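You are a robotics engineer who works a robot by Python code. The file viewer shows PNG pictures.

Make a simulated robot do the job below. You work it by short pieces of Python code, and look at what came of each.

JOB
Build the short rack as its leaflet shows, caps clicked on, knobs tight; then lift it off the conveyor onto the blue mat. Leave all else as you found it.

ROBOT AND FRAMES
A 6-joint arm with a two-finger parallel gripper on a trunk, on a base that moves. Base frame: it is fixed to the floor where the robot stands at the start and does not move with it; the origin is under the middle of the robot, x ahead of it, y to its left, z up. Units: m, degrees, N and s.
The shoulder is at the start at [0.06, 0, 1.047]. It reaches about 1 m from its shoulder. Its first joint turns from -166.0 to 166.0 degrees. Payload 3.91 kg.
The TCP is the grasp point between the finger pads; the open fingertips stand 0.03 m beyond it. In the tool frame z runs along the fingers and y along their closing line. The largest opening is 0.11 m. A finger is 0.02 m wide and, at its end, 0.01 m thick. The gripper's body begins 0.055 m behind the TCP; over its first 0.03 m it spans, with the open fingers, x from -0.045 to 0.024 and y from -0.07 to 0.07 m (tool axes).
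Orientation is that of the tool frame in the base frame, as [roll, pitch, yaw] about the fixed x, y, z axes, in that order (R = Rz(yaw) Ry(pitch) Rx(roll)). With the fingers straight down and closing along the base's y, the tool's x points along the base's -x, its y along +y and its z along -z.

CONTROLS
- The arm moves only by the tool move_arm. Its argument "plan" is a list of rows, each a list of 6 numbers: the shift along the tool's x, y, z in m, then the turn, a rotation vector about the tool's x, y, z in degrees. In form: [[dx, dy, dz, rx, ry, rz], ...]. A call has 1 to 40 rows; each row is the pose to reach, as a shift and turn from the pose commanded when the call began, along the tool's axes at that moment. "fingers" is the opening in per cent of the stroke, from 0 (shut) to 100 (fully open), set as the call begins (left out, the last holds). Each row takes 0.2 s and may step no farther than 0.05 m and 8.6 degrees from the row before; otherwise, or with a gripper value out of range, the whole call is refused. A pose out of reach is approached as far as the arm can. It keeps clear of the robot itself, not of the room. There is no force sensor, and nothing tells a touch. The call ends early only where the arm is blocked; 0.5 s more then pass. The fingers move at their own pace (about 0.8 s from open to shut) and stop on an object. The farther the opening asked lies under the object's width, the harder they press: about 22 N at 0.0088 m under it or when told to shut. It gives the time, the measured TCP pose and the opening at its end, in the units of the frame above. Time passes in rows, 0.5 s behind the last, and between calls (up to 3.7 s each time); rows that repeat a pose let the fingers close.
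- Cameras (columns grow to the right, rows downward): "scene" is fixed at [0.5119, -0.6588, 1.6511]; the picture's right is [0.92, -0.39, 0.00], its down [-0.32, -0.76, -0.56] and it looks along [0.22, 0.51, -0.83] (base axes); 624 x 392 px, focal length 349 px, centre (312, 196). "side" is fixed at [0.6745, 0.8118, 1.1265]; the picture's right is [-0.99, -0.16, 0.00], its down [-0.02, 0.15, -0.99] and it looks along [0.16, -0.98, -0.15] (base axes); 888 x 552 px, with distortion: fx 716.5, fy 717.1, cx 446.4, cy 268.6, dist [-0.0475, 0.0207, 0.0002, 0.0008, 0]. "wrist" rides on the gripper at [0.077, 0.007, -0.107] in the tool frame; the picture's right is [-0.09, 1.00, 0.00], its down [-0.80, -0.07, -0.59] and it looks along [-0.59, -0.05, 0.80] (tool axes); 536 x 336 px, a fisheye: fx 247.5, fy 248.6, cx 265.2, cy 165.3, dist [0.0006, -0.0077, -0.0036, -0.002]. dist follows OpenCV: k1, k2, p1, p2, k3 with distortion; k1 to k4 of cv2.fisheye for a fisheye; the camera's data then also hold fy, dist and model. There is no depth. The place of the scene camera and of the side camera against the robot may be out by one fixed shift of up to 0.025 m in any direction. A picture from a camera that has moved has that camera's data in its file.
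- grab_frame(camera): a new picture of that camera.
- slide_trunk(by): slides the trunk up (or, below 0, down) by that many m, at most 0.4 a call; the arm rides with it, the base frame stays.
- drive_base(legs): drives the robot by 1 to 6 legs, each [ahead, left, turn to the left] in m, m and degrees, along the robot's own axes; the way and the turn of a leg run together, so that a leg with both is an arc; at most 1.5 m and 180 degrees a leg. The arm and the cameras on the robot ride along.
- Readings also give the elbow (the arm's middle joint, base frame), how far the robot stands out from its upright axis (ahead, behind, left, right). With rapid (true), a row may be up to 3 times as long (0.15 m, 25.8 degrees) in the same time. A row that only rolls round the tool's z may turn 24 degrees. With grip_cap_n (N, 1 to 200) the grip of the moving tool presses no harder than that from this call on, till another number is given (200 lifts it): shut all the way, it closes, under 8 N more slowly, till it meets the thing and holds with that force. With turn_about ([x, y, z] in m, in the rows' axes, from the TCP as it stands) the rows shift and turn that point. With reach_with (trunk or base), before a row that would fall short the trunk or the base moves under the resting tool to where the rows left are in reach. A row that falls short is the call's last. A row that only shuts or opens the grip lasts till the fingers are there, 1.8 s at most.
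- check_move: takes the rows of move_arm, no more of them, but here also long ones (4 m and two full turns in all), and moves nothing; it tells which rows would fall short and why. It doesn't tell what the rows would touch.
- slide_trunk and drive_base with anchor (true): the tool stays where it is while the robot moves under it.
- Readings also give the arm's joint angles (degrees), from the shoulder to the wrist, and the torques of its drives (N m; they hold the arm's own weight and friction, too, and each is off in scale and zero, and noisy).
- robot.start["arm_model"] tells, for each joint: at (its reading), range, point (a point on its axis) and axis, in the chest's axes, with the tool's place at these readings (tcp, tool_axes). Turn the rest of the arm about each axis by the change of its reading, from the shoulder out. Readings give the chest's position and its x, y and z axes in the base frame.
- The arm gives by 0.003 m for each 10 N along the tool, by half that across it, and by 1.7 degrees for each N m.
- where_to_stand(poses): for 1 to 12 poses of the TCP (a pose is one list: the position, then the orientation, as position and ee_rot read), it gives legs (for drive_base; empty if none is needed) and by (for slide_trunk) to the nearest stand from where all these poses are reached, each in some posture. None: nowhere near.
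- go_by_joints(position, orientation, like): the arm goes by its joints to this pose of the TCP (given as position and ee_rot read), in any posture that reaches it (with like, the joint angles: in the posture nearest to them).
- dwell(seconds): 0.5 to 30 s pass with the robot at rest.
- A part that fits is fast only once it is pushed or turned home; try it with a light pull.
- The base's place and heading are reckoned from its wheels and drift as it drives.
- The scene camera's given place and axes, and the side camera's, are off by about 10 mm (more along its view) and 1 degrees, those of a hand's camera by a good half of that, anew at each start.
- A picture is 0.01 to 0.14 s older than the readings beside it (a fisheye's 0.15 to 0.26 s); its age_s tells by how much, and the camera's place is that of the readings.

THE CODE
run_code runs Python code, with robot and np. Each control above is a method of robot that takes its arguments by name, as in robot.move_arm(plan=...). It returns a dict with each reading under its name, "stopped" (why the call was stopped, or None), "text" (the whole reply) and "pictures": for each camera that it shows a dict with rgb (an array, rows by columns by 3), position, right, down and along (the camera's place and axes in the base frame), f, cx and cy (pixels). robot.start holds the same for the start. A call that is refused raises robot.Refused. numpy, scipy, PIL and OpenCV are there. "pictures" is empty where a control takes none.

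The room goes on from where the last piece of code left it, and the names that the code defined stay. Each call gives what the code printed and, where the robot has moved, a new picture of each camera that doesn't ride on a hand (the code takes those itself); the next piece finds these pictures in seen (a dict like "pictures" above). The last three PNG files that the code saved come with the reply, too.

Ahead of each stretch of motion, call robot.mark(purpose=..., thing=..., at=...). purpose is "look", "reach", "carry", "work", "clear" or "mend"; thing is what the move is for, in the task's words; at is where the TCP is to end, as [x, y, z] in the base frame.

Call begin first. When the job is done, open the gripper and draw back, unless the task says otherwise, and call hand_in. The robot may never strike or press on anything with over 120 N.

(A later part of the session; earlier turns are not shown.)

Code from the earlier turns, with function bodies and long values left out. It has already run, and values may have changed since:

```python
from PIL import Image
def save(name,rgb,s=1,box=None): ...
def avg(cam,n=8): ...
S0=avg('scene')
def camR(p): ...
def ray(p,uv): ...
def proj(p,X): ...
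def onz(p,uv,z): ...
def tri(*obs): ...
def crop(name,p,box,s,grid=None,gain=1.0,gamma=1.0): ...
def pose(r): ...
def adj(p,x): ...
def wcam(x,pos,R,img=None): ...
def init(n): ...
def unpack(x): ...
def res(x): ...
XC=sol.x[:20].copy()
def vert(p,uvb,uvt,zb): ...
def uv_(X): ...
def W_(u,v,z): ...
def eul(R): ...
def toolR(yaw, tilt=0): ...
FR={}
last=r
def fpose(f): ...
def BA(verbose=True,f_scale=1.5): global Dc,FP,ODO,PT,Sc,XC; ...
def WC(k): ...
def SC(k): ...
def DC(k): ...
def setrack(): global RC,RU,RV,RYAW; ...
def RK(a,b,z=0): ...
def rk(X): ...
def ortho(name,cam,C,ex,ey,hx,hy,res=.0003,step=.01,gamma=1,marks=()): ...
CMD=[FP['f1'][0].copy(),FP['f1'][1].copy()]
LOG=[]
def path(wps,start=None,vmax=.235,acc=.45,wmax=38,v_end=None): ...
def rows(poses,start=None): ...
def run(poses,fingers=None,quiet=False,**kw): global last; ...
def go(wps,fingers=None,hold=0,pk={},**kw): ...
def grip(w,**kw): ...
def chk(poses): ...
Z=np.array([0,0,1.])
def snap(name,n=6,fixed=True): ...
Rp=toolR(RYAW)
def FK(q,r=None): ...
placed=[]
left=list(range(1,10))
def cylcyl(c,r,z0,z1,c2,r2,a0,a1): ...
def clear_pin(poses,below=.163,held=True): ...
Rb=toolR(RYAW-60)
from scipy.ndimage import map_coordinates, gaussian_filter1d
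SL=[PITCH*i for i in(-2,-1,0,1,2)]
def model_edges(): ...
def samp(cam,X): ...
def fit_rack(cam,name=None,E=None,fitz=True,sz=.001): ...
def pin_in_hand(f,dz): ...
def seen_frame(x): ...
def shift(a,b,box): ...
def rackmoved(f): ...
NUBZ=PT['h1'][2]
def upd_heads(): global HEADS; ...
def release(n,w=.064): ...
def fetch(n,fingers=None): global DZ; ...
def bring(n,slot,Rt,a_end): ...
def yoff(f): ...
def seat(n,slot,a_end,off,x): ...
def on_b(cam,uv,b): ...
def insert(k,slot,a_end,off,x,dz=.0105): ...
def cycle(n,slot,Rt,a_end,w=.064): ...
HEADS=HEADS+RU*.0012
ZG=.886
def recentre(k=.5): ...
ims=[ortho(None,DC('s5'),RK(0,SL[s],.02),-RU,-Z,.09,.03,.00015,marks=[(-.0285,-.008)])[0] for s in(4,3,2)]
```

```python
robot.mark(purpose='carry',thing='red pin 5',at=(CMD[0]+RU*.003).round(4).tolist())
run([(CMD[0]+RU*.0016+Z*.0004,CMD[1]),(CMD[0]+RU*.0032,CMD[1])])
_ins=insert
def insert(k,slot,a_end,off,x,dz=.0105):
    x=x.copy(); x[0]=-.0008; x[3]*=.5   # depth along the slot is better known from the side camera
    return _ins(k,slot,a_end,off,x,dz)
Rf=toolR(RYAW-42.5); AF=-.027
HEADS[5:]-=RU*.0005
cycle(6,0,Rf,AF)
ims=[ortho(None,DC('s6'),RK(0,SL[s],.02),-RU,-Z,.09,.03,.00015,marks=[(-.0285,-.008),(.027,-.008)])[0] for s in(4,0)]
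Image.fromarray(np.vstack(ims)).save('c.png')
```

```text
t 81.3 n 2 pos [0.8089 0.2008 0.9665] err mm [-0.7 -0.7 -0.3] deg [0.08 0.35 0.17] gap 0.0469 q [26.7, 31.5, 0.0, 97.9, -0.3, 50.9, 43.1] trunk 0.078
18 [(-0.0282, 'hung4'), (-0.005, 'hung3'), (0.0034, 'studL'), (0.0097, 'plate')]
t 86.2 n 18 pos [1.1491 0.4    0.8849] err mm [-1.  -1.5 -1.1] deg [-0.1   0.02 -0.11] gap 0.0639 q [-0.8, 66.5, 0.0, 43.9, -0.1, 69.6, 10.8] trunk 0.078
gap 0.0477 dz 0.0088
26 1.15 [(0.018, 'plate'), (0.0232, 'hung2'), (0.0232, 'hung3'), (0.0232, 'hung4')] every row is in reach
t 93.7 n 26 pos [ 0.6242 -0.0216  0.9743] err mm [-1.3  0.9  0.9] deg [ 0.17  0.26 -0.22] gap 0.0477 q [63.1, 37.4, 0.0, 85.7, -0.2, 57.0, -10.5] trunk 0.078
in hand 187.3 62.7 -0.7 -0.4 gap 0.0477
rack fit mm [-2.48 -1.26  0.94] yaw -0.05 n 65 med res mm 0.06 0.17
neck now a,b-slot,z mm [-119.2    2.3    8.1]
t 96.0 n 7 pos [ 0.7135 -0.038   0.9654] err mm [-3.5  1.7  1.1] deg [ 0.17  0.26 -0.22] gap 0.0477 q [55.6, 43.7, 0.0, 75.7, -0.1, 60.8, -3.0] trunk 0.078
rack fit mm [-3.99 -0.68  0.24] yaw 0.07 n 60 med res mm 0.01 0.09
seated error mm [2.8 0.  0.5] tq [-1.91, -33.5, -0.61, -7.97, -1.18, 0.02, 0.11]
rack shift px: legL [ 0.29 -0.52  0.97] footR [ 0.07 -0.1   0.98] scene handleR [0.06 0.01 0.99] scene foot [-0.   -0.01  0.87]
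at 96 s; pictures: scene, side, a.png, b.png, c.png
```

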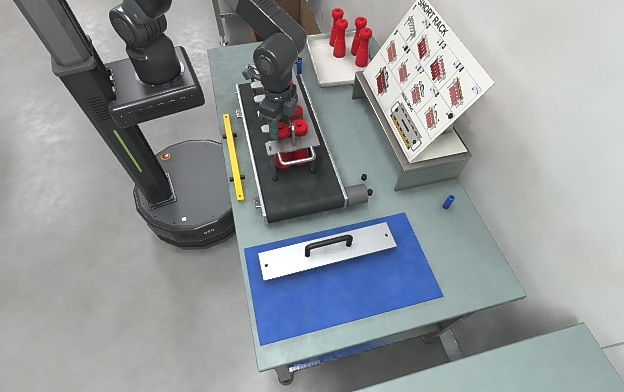

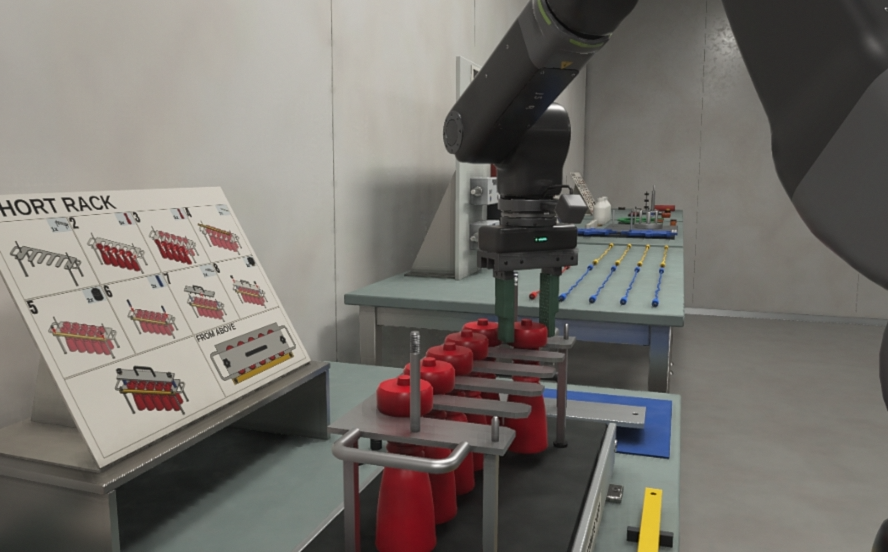

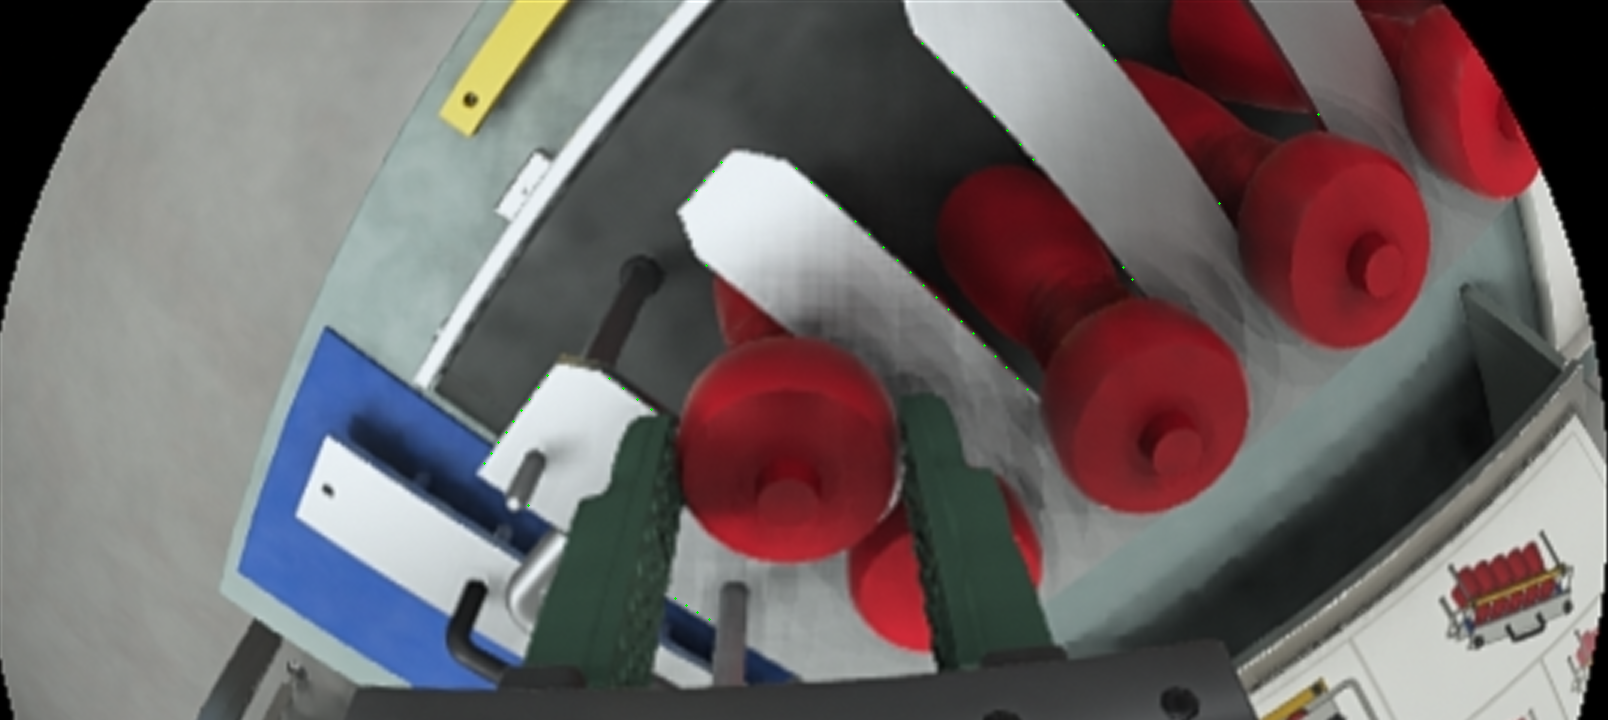

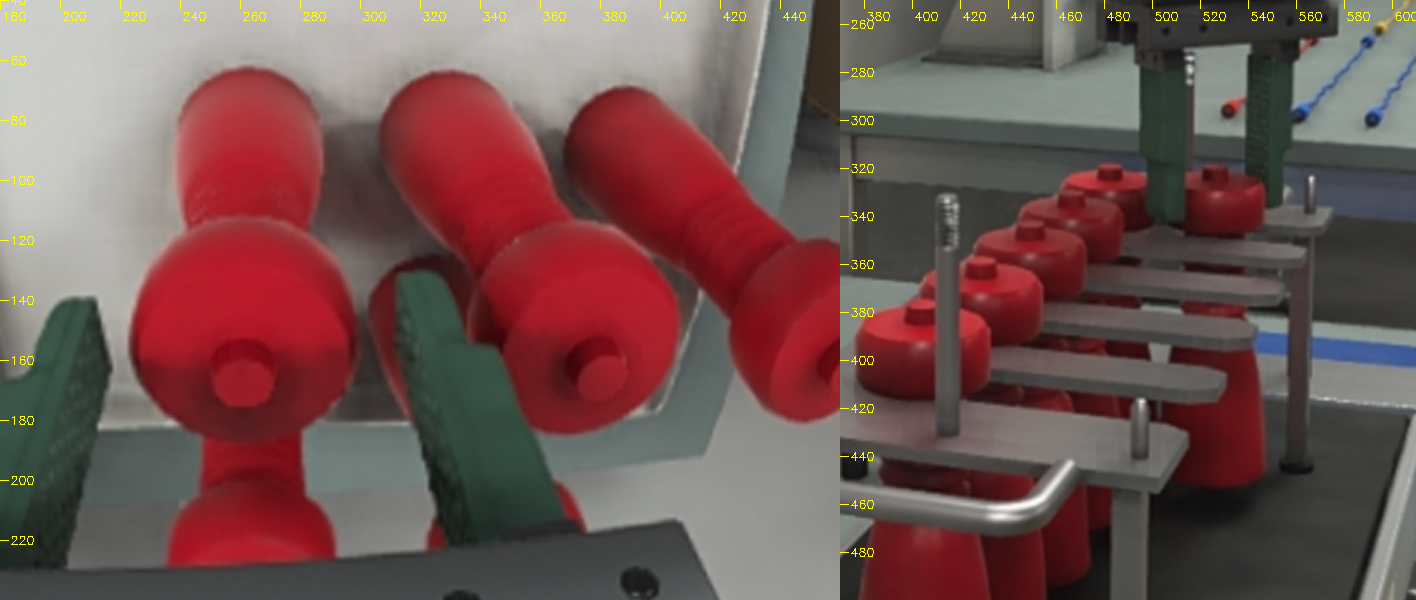

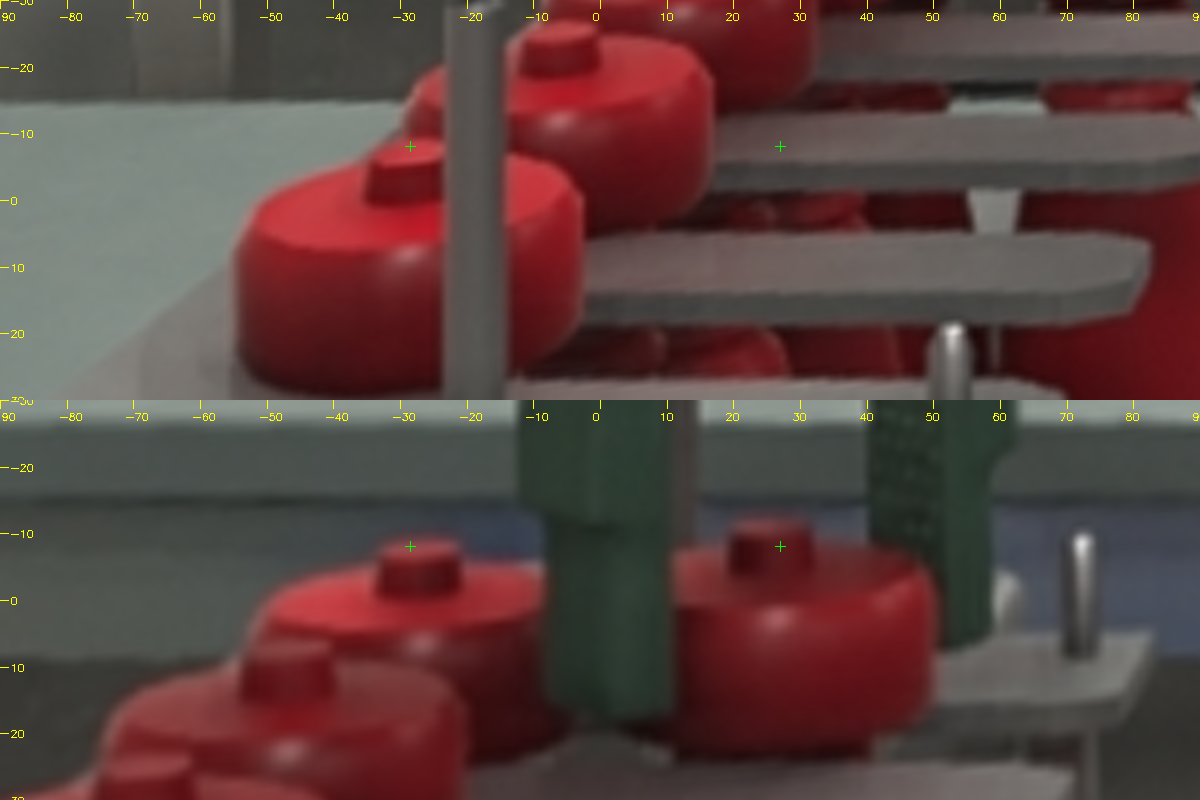

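```python
def insert(k,slot,a_end,off,x,dz=.0105):
    x=x.copy(); x[0]=-.0008; x[3]*=.5
    p,R=fpose(FR[k]); C,u,v=seen_frame(x)
    neck=p+R@np.array([off[0],off[1],dz+.0295]); d=CMD[0]-neck
    T=lambda a,z:C+a*u+SL[slot]*v+z*Z+d
    print('neck now a,b-slot,z mm',np.round(1e3*np.array([(neck-C)@u,(neck-C)@v-SL[slot],(neck-C)[2]]),1))
    ae=a_end+.0008
    return path([(T(-.106,.002),None,.008,.08),(T(ae,.002),None,.003,.10),(T(ae,-.002),None,0,.03)])
AF=-.028
recentre(.4)
cycle(7,1,Rf,AF)
assert abs(shift(S0,FR['s7']['S'],(274,158,316,168))[:2]).max()<.4
recentre(.4)
cycle(8,2,Rf,AF)
ims=[ortho(None,DC('s8'),RK(0,SL[s],.02),-RU,-Z,.09,.03,.00015,marks=[(-.0285,-.008),(.027,-.008)])[0] for s in(2,1,0)]
Image.fromarray(np.vstack(ims)).save('c.png')
```

```text
23 [(-0.0303, 'hung5'), (-0.0155, 'hung0'), (0.0032, 'hung1'), (0.0049, 'studR')]
t 102.5 n 23 pos [1.1693 0.4744 0.8855] err mm [ 0.7  0.4 -0.5] deg [0.03 0.2  0.09] gap 0.0636 q [-6.6, 69.0, 0.0, 38.3, 0.2, 72.8, 16.4] trunk 0.078
gap 0.0475 dz 0.0103
26 1.15 [(0.018, 'plate'), (0.0213, 'studL'), (0.0217, 'hung3'), (0.0217, 'hung4')] every row is in reach
t 109.9 n 26 pos [0.6355 0.0395 0.978 ] err mm [0.1 0.6 3.1] deg [-0.19  0.24 -0.12] gap 0.0475 q [58.0, 31.8, 0.0, 95.0, -0.5, 53.1, -5.3] trunk 0.078
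in hand 185.0 61.8 0.1 0.3 gap 0.0475
rack fit mm [-2.02  0.58  0.88] yaw -0.04 n 69 med res mm 0.04 0.2
neck now a,b-slot,z mm [-117.6    0.3   10.1]
t 111.6 n 7 pos [0.7266 0.0246 0.9643] err mm [2.  0.5 1.5] deg [-0.17  0.38 -0.12] gap 0.0475 q [50.2, 38.7, 0.0, 85.5, -0.5, 55.8, 2.5] trunk 0.078
rack fit mm [-0.5  -1.07 -1.01] yaw 0.0 n 63 med res mm 0.0 0.1
seated error mm [ 1.7  1.6 -0.9] tq [-1.67, -27.52, -0.48, -7.25, -0.79, -0.05, 0.13]
rack shift px: legL [0.2  1.73 0.97] footR [ 0.03 -0.08  0.98] scene handleR [0.04 0.   0.99] scene foot [-0.06 -0.04  0.87]
24 [(-0.0316, 'hung6'), (-0.0148, 'hung1'), (-0.0068, 'hung5'), (0.0021, 'hung2')]
t 118.6 n 24 pos [1.1838 0.5472 0.8859] err mm [-1.2 -1.4 -0.1] deg [-0.46  0.28 -0.21] gap 0.0638 q [-12.1, 72.4, 0.0, 31.1, -0.3, 76.7, 22.2] trunk 0.078
gap 0.0476 dz 0.0099
28 1.19 [(0.018, 'plate'), (0.0208, 'studL'), (0.057, 'tray9'), (0.059, 'hung6')] every row is in reach
t 126.5 n 28 pos [0.644  0.1004 0.9746] err mm [-1.3  0.1  0.1] deg [ 0.1   0.2  -0.32] gap 0.0476 q [52.3, 27.2, 0.0, 103.3, -0.1, 49.5, 0.3] trunk 0.078
in hand 188.7 63.6 -2.9 -1.7 gap 0.0476
rack fit mm [-2.33  1.44  1.12] yaw -0.07 n 66 med res mm 0.03 0.12
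neck now a,b-slot,z mm [-116.    -2.5    7.3]
t 128.2 n 7 pos [0.7342 0.0874 0.9658] err mm [ 0.8 -1.1  0.6] deg [-0.12  0.16 -0.22] gap 0.0476 q [44.3, 33.8, 0.0, 94.0, -0.3, 52.2, 8.4] trunk 0.078
rack fit mm [-0.35 -0.19 -3.11] yaw 0.03 n 69 med res mm -0.07 0.1
seated error mm [2.  1.4 3.1] tq [-2.42, -26.52, -0.44, -5.97, -0.47, 0.3, 0.11]
rack shift px: legL [-0.06 21.06  0.96] footR [ 0.   -0.09  0.98] scene handleR [0.04 0.01 0.99] scene foot [-0.04 -0.09  0.87]
at 128 s; pictures: scene, side, a.png, b.png, c.png
```

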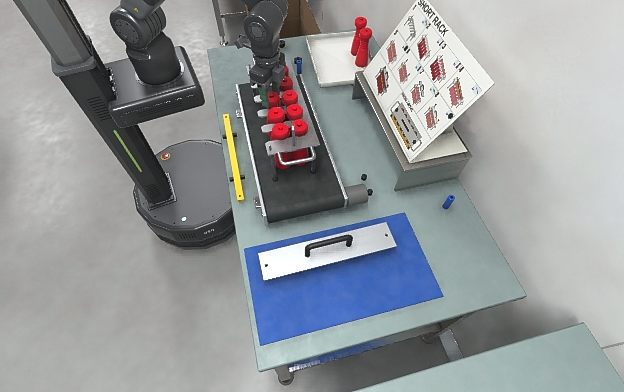

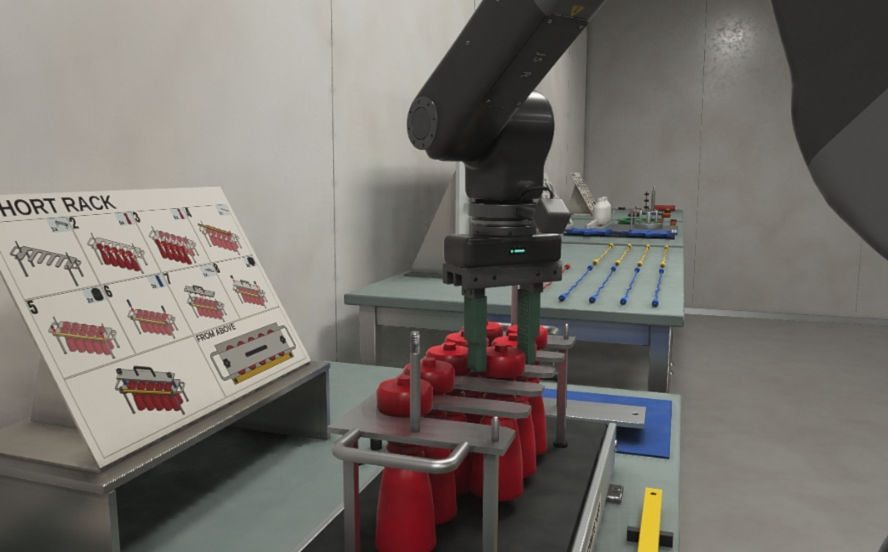

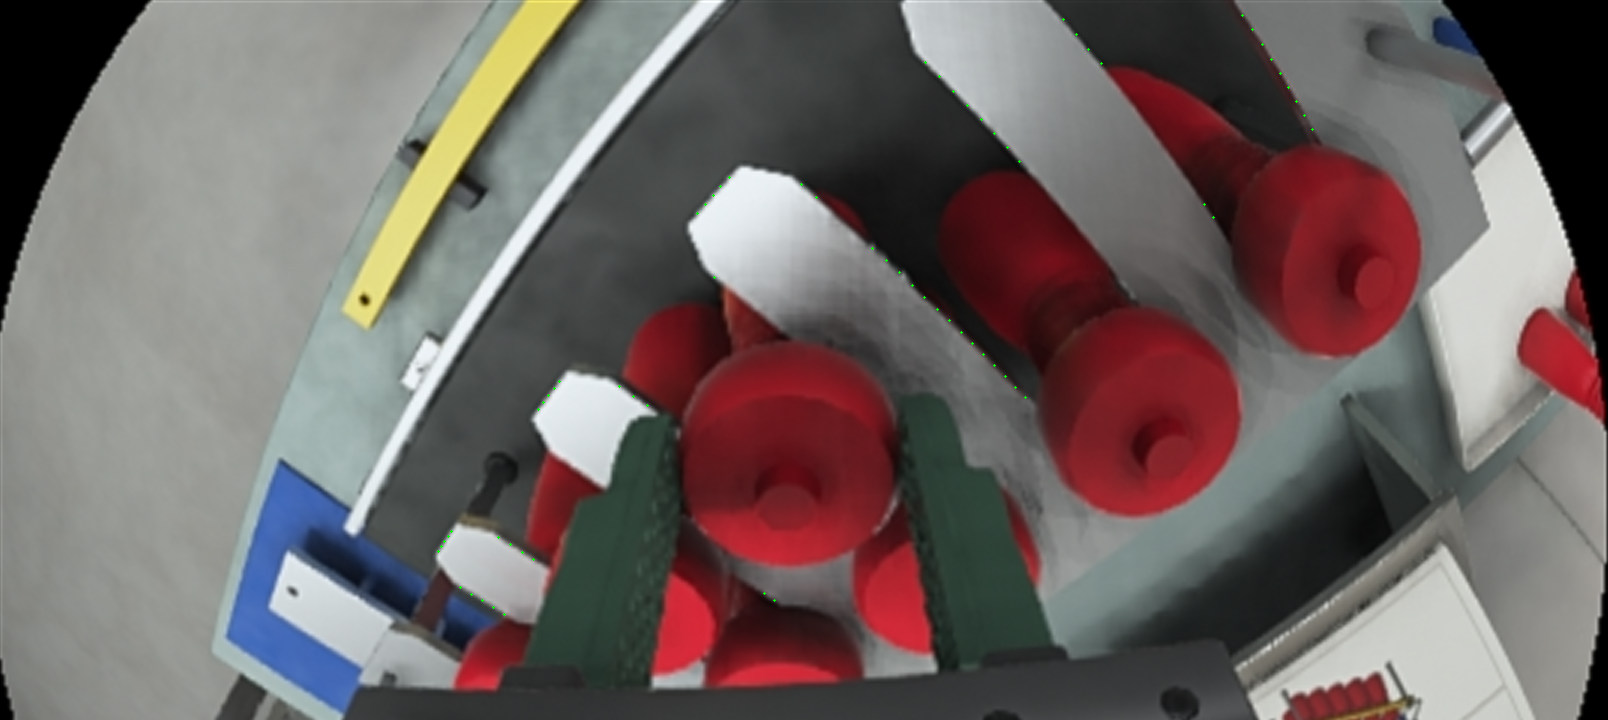

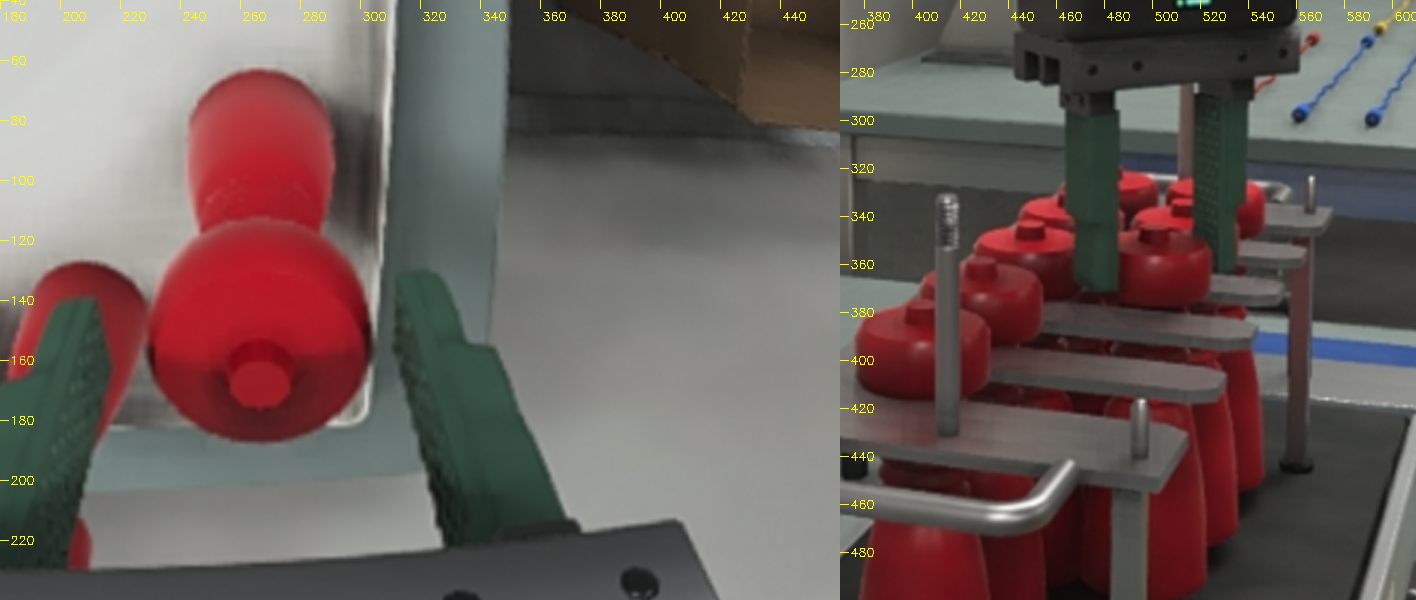

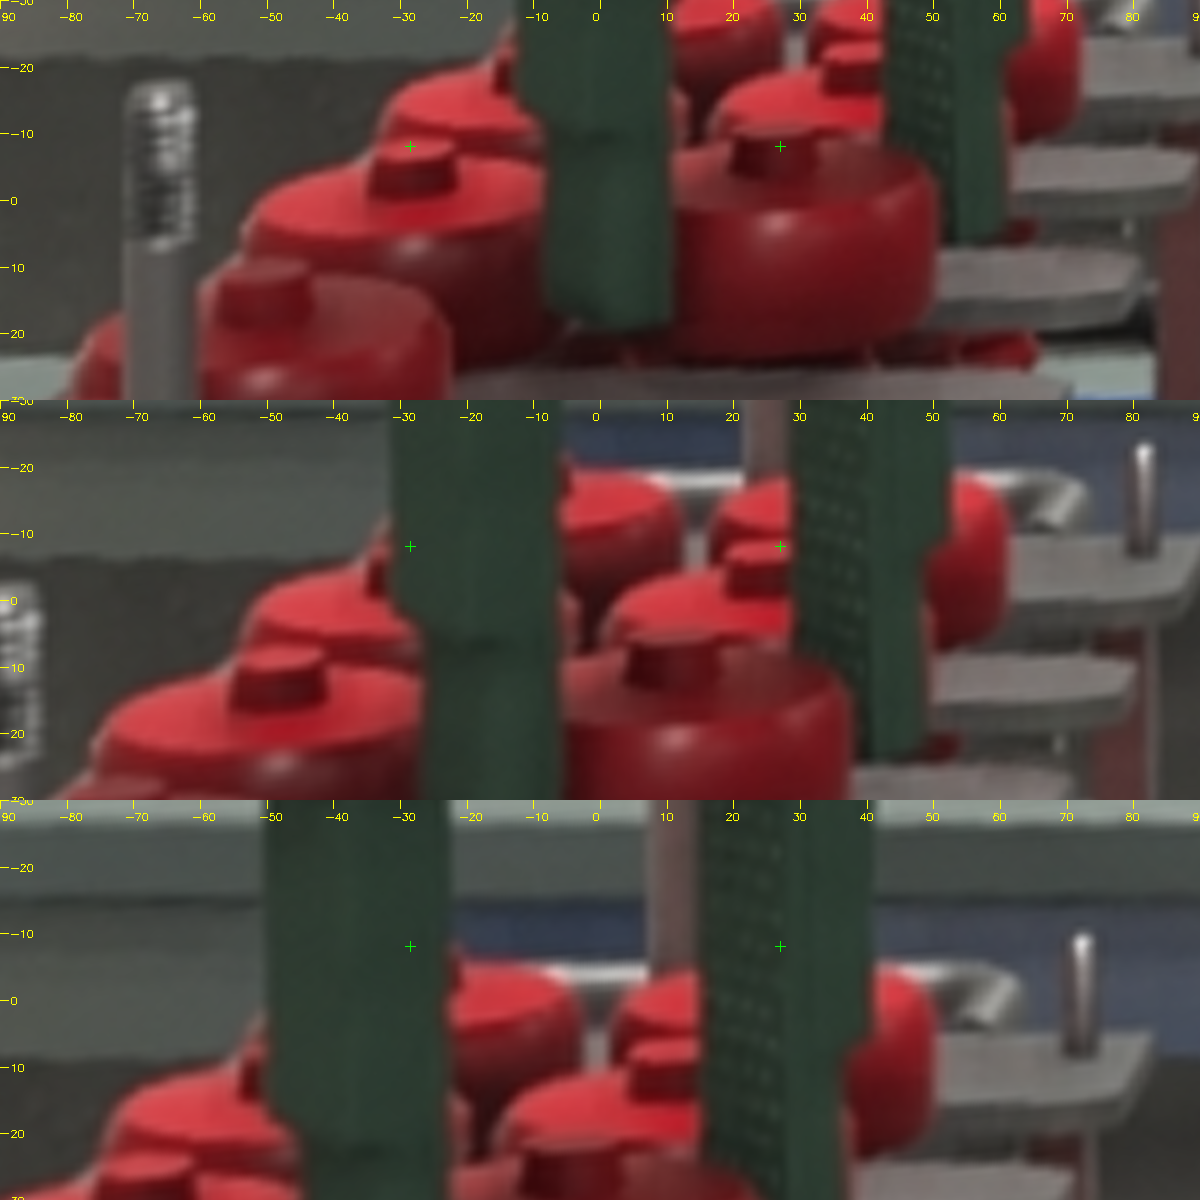

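```python
def fetch(n,fingers=None):
    global DZ
    h=HEADS[n-1]; c=CMD[0].copy()
    ps=path([([c[0],c[1],1.095],CMD[1],.075),([h[0]-.01,h[1],1.0],Rp,.085),([h[0],h[1],.915],Rp,0),([h[0],h[1],ZG],Rp,0,.07)])
    t=chk(ps); print(len(ps),t,clear_pin(ps[:-6],.03,held=False)); assert 'every row' in t
    robot.mark(purpose='reach',thing='red pin %d'%n,at=[round(float(h[0]),4),round(float(h[1]),4),ZG])
    run(ps,fingers); snap('g%do'%n,4,True)
    r=grip(0,quiet=True); f=snap('g%d'%n,4,False); DZ=(fpose(f)[0][2]+fpose(FR['g%do'%n])[0][2])/2-NUBZ
    print('gap',r['finger_gap'],'dz',round(DZ,4)); assert .044<r['finger_gap']<.05
    left.remove(n-1)
def bring(n,slot,Rt,a_end):
    h=CMD[0].copy(); pre=RK(-.118,SL[slot]+.0015,DZ+.0295+.007)
    for zc in(1.15,1.17,1.19,1.21,1.23):
        ps=path([(h+Z*.04,Rp,.03),(h+[0,0,zc-h[2]]-RU*.13,Rp,.15),(pre-RU*.014+Z*(zc-pre[2]),Rt,.075),(pre+Z*.02,Rt,0),(pre,Rt,0,.08)])
        cl=clear_pin(ps,DZ+.153)
        if all(v>(.011 if k[:4] in('tray','plat') else .018) for v,k in cl): break
    else: raise RuntimeError(str(cl))
    t=chk(ps); print(len(ps),zc,cl,t); assert 'every row' in t
    robot.mark(purpose='carry',thing='red pin %d'%n,at=RK(a_end,SL[slot],DZ+.03).round(4).tolist())
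    run(ps); f=snap('p%d'%n,6)
    v,far,v2,near=pin_in_hand(f,DZ); o1=far[0]+.0222; o2=near[0]-.0252; print('in hand',round(v,1),round(v2,1),round(o1*1e3,1),round(o2*1e3,1),'gap',last['finger_gap'])
    return (.6*o1+.4*o2,-.0003),fit_rack(WC('p%d'%n),'a.png')
AF=-.029
print(onz(WC('g6o'),(260.3,205),NUBZ-.008),HEADS[8])
cycle(9,3,Rf,AF)
ims=[ortho(None,DC(k),RK(0,SL[s],.02),-RU,-Z,.09,.03,.00015,marks=[(-.0285,-.008),(.027,-.008)])[0] for k,s in(('s9',3),('g9o',2),('g9o',1))]
Image.fromarray(np.vstack(ims)).save('c.png')
```

```text
[[1.188  0.3888 0.8681]] [1.2254 0.3812 0.8761]
21 every row is in reach [(-0.0298, 'hung7'), (-0.0122, 'hung2'), (-0.0043, 'hung6'), (0.0081, 'plate')]
t 134.5 n 21 pos [1.2259 0.3812 0.8841] err mm [ 0.5  0.  -1.9] deg [-0.26  0.25 -0.01] gap 0.0637 q [0.8, 80.3, 0.0, 14.0, -0.2, 85.6, 9.0] trunk 0.078
gap 0.0477 dz 0.0081
25 1.19 [(0.018, 'plate'), (0.0226, 'studL'), (0.0259, 'tray9'), (0.0593, 'hung7')] every row is in reach
t 141.1 n 25 pos [0.6531 0.1627 0.9711] err mm [-2.3  0.5 -0.5] deg [-0.05  0.22 -0.12] gap 0.0477 q [44.8, 22.5, 0.0, 111.5, -0.3, 46.1, 7.7] trunk 0.078
in hand 189.0 63.1 -1.5 -0.7 gap 0.0477
rack fit mm [-2.53  2.15  0.43] yaw -0.02 n 53 med res mm 0.01 0.07
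neck now a,b-slot,z mm [-118.8   -1.2    6.3]
t 143.6 n 7 pos [0.7444 0.1489 0.9637] err mm [-0.6 -0.   0.4] deg [-0.06  0.08 -0.12] gap 0.0477 q [37.5, 30.5, 0.0, 100.6, -0.1, 48.9, 15.0] trunk 0.078
rack fit mm [-1.59  1.48  0.37] yaw 0.12 n 68 med res mm 0.1 0.2
seated error mm [ 4.  -0.2 -2. ] tq [-1.54, -22.91, -0.42, -6.45, -0.98, -0.05, 0.12]
rack shift px: legL [ 0.1  -1.58  0.97] footR [ 0.05 -0.07  0.98] scene handleR [0.05 0.01 0.99] scene foot [-0.05 -0.03  0.87]
at 144 s; pictures: scene, side, a.png, b.png, c.png
```

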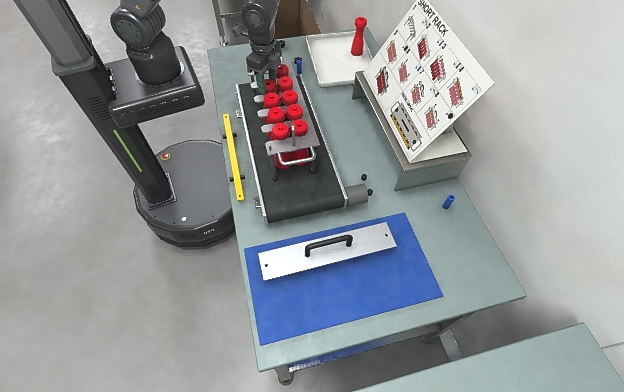

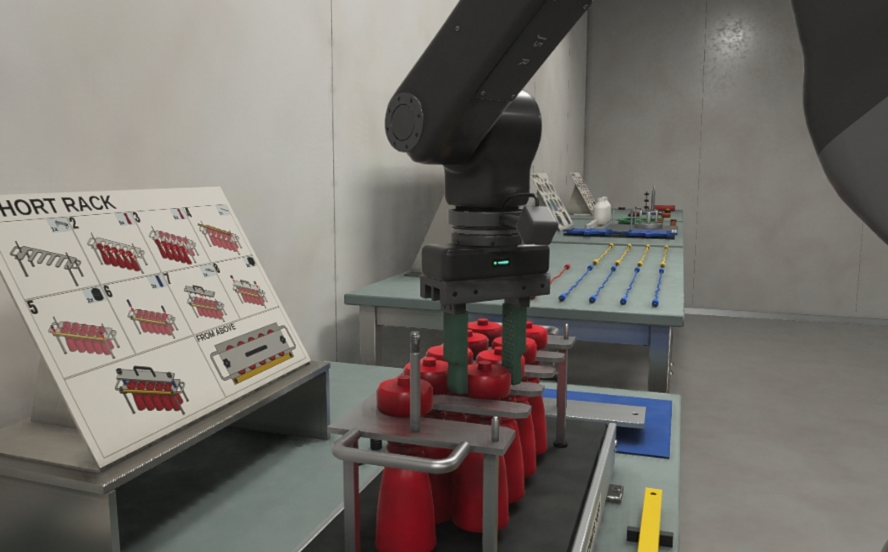

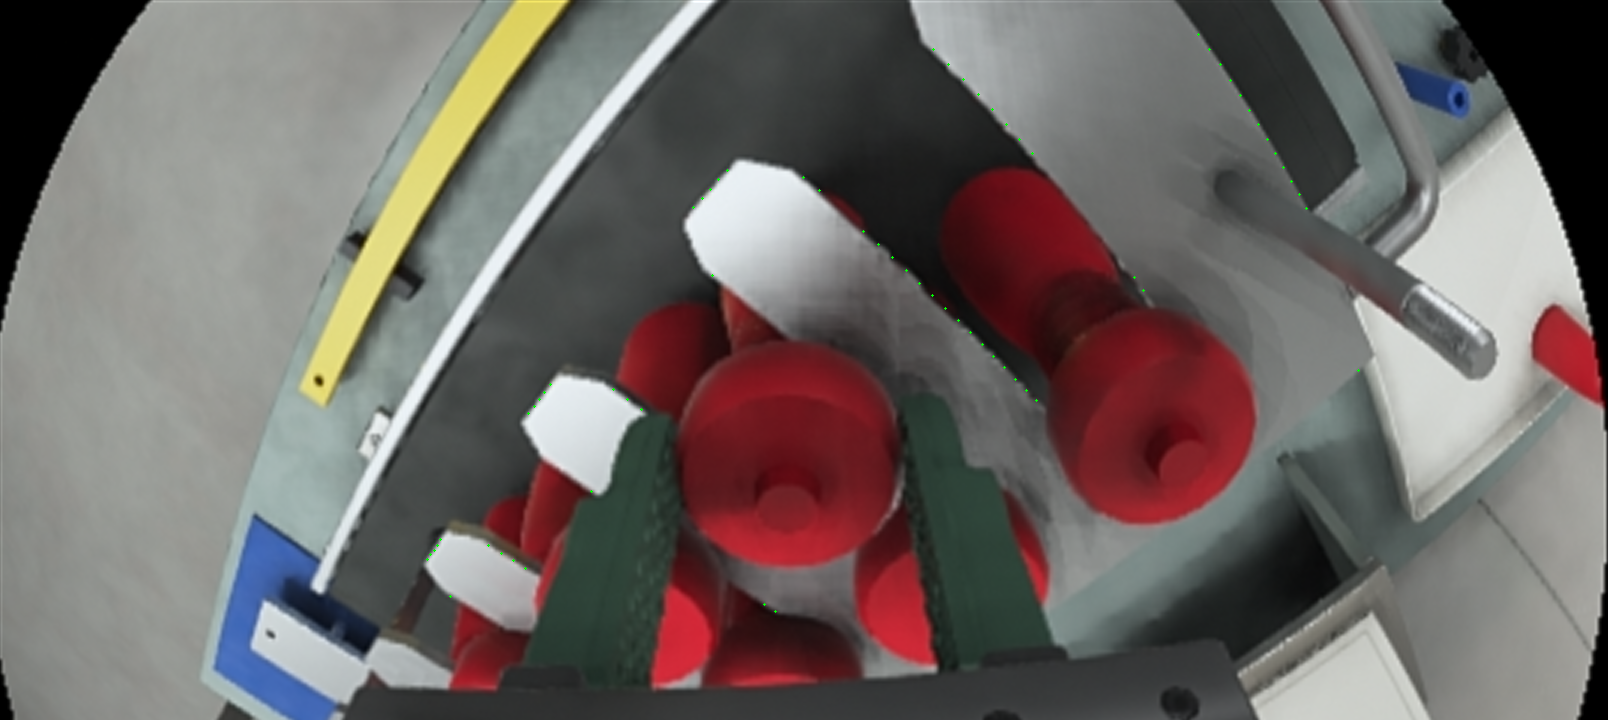

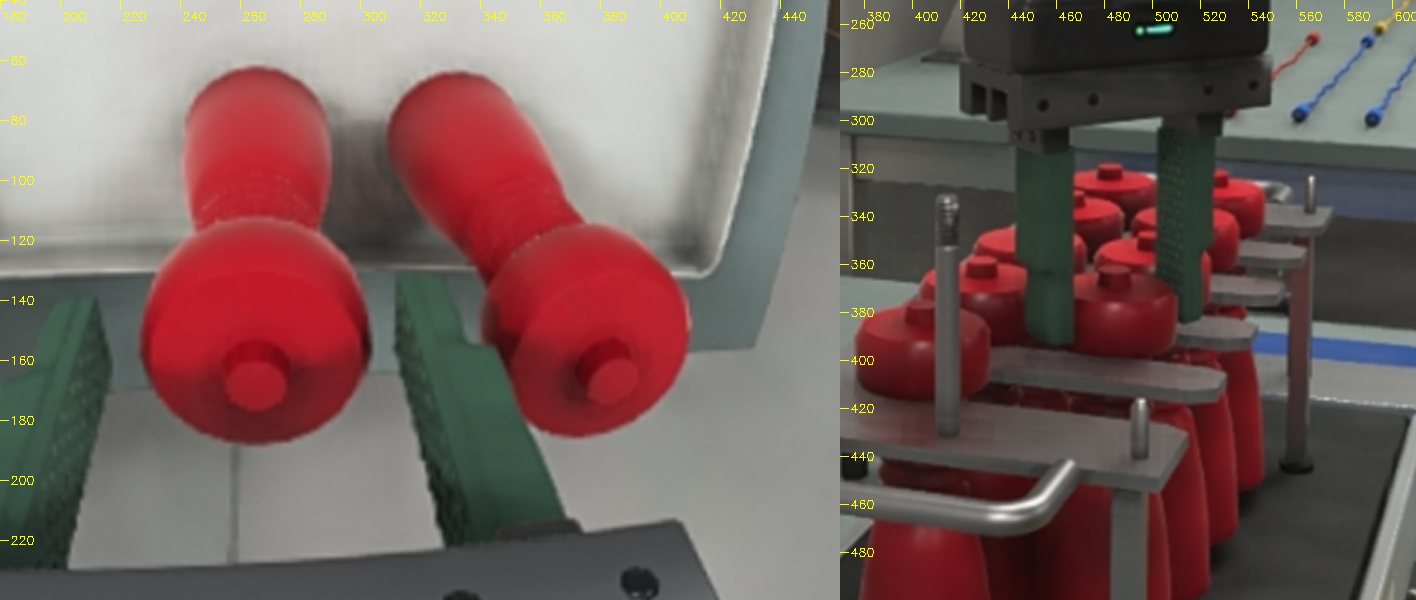

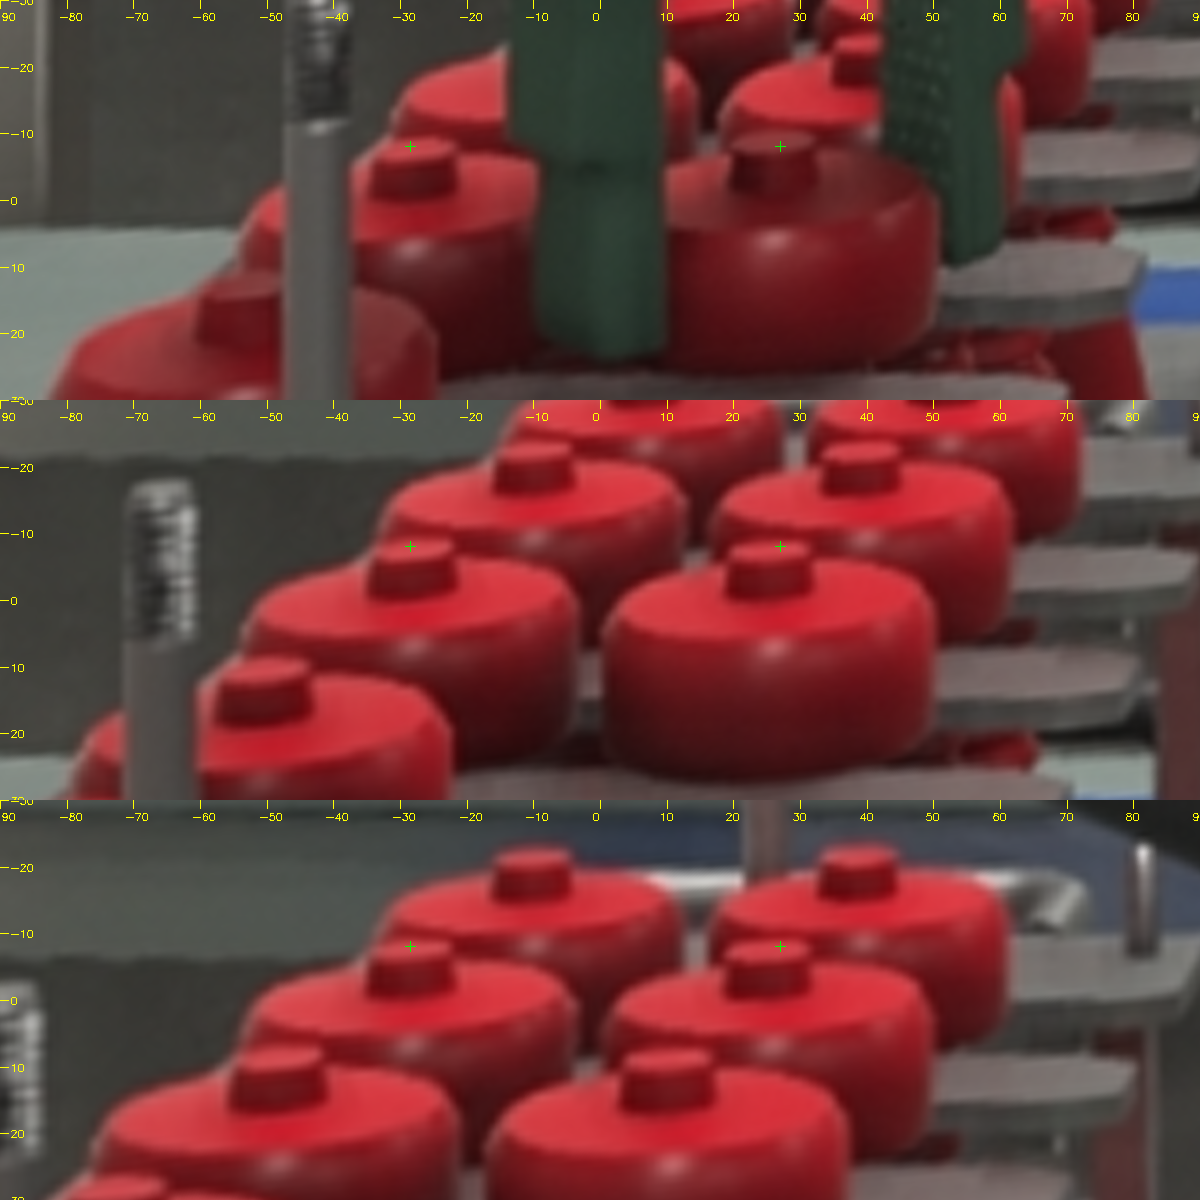

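```python
h10=onz(WC('g9o'),(384.3,167),NUBZ)[0]; h9=onz(WC('g9o'),(265.3,168),NUBZ)[0]; print(h10,HEADS[9],h9,HEADS[8])
for tl in(0,3,5,8):
    print(tl,chk([(np.array([h10[0],h10[1],z]),toolR(RYAW,tl)) for z in(.93,.886)]))
```

```text
[1.2436 0.4556 0.8761] [1.2413 0.4564 0.8761] [1.226  0.3825 0.8761] [1.2254 0.3812 0.8761]
0 would fall short: row 1 (row 1: joint 3 at its end (1 is at the shoulder); short by 0.006 m and 0.0 degrees; another posture of the arm reaches the last pose; with reach_with the robot looks for a place from which the rows are in reach)
3 every row is in reach
5 every row is in reach
8 every row is in reach
at 144 s; pictures: scene, side
```

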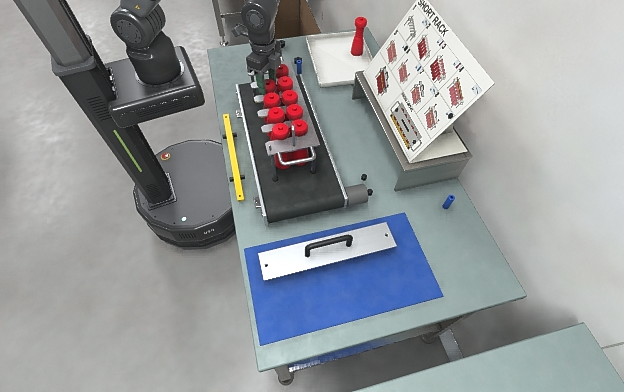

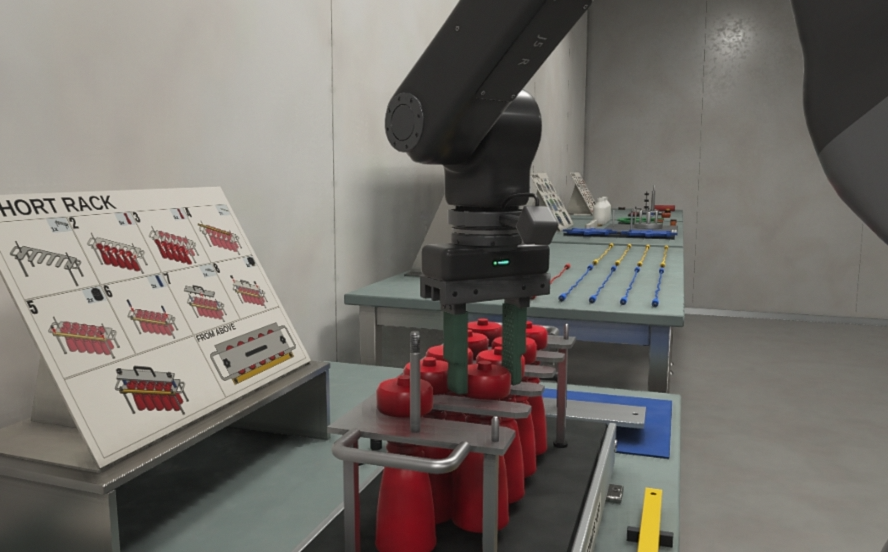

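```python
TL=6; Q=toolR(0).T@toolR(0,TL)
Rp=toolR(RYAW,TL); Rf6=toolR(RYAW-42.5,TL)
HEADS[9]=(h10+HEADS[9])/2-RU*.002
def pin_in_hand(f,dz):
    c=wcam(XC[12:18],np.zeros(3),Q,img=f['W']['rgb']); rgb=f['W']['rgb']; red=rgb[...,0]-(rgb[...,1]+rgb[...,2])/2
    G=np.gradient(gaussian_filter1d(red[:,256:272].mean(1),.8))
    v0=int(proj(c,[-.0245,0,dz+.008])[0,1]); v1=int(proj(c,[.023,0,dz+.152])[0,1])
    j=v0-12+np.argmin(G[v0-12:v0+12]); g=-G[j-1:j+2]; v=j+(g[2]-g[0])/2/(2*g[1]-g[0]-g[2])
    j=v1-12+np.argmax(G[v1-12:v1+12]); g=G[j-1:j+2]; v2=j+(g[2]-g[0])/2/(2*g[1]-g[0]-g[2])
    return v,onz(c,(264,v),dz+.008)[0],v2,onz(c,(264,v2),dz+.152)[0]
release(9); fetch(10); off,x=bring(10,4,Rf6,AF)
a=crop(None,FR['g10o']['W'],(180,10,460,210),3,20); b=crop(None,FR['p10']['D'],(430,300,670,550),2.4,20)
Image.fromarray(np.hstack([a,b])).save('b.png')
```

```text
21 every row is in reach [(-0.0317, 'hung8'), (-0.014, 'hung3'), (-0.0051, 'hung7'), (0.0062, 'plate')]
t 149.6 n 21 pos [1.2418 0.4539 0.884 ] err mm [ 1.3 -2.4 -2. ] deg [-0.16  0.23 -0.24] gap 0.0636 q [-4.9, 78.5, 0.0, 18.5, -1.8, 77.3, 15.1] trunk 0.078
gap 0.0477 dz 0.008
25 1.19 [(0.018, 'plate'), (0.0259, 'studL'), (0.0405, 'pinL'), (0.0584, 'hung8')] every row is in reach
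t 157.1 n 25 pos [0.6657 0.2222 0.9734] err mm [ 0.4 -1.4  1.8] deg [ 0.03  0.28 -0.04] gap 0.0477 q [34.0, 16.6, 0.0, 120.9, -3.3, 37.1, 20.8] trunk 0.078
in hand 187.6 51.1 -4.4 -3.3 gap 0.0477
rack fit mm [-4.01  3.18  2.05] yaw -0.02 n 29 med res mm 0.02 0.19
at 157 s; pictures: scene, side, a.png, b.png
```

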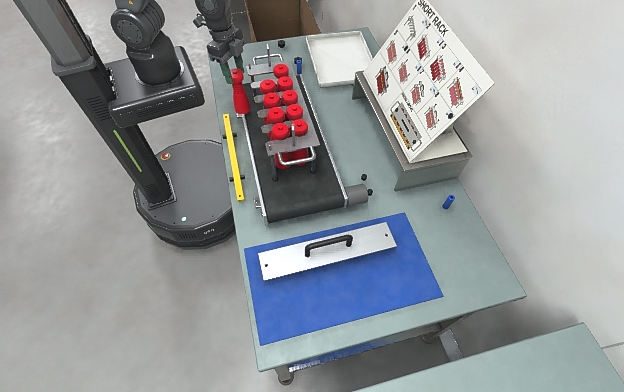

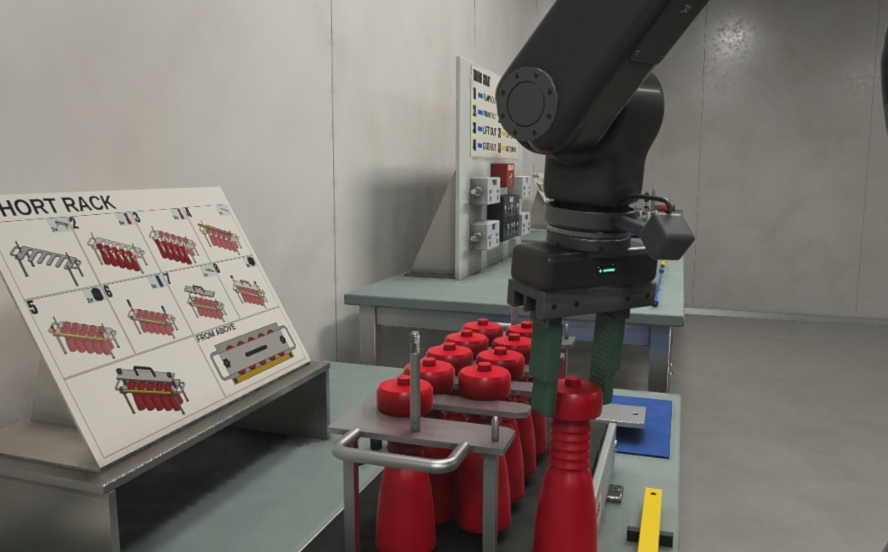

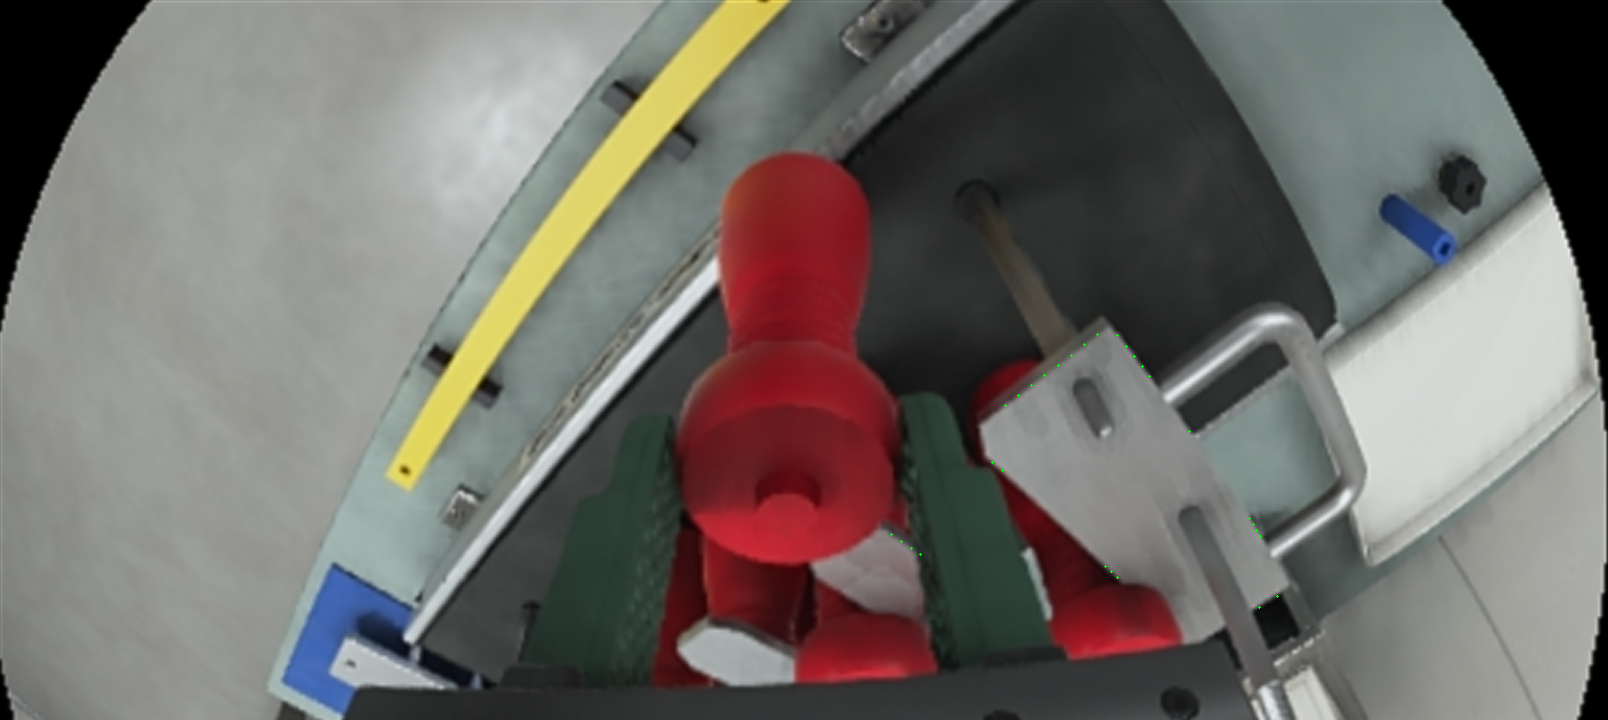

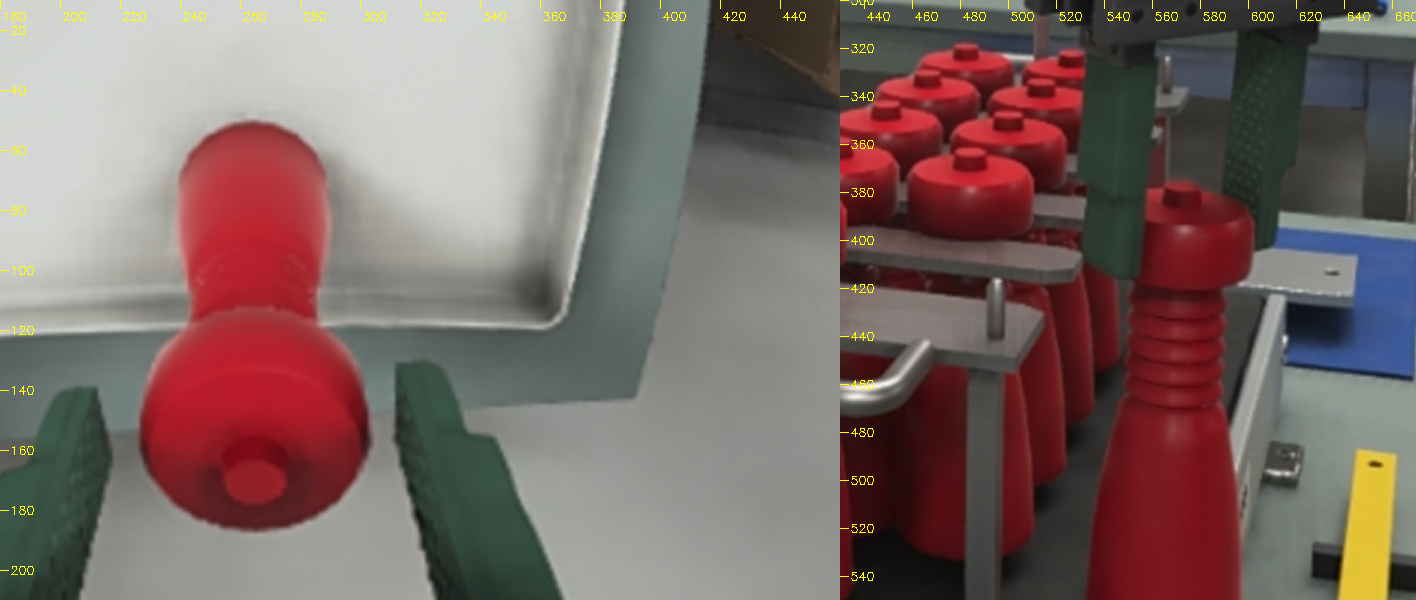

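```python
p,R=fpose(FR['p10']); o3=Q.T@np.array([off[0],-.0002,DZ+.0295]); print(o3)
x[2]=.0014
run(insert('p10',4,AF,(o3[0],o3[1]),x,o3[2]-.0295)); f=snap('s10'); placed.append((AF,SL[4]))
print(last['joint torques']); rackmoved(f); fit_rack(WC('s10'),'a.png')
ortho('b.png',DC('s10'),RK(0,SL[4],.04),-RU,-Z,.09,.06,.00015,marks=[(-.0285,.012),(.027,.012)]);
```

```text
[-0.     -0.0002  0.0377]
neck now a,b-slot,z mm [-113.8   -6.     6.2]
t 158.7 n 7 pos [0.7517 0.2144 0.9634] err mm [ 1.  -1.4 -0. ] deg [-0.28  0.03 -0.04] gap 0.0477 q [27.3, 24.9, 0.0, 111.2, -4.7, 38.5, 28.5] trunk 0.078
[-3.63, -19.27, -0.34, -5.27, -0.13, -0.13, 0.18]
rack shift px: legL [ 0.05 -2.05  0.97] footR [ 0.02 -0.07  0.98] scene handleR [0.04 0.01 0.99] scene foot [-0.06 -0.01  0.88]
rack fit mm [-1.14  3.4  -0.56] yaw 0.02 n 48 med res mm -0.06 0.13
at 159 s; pictures: scene, side, a.png, b.png
```

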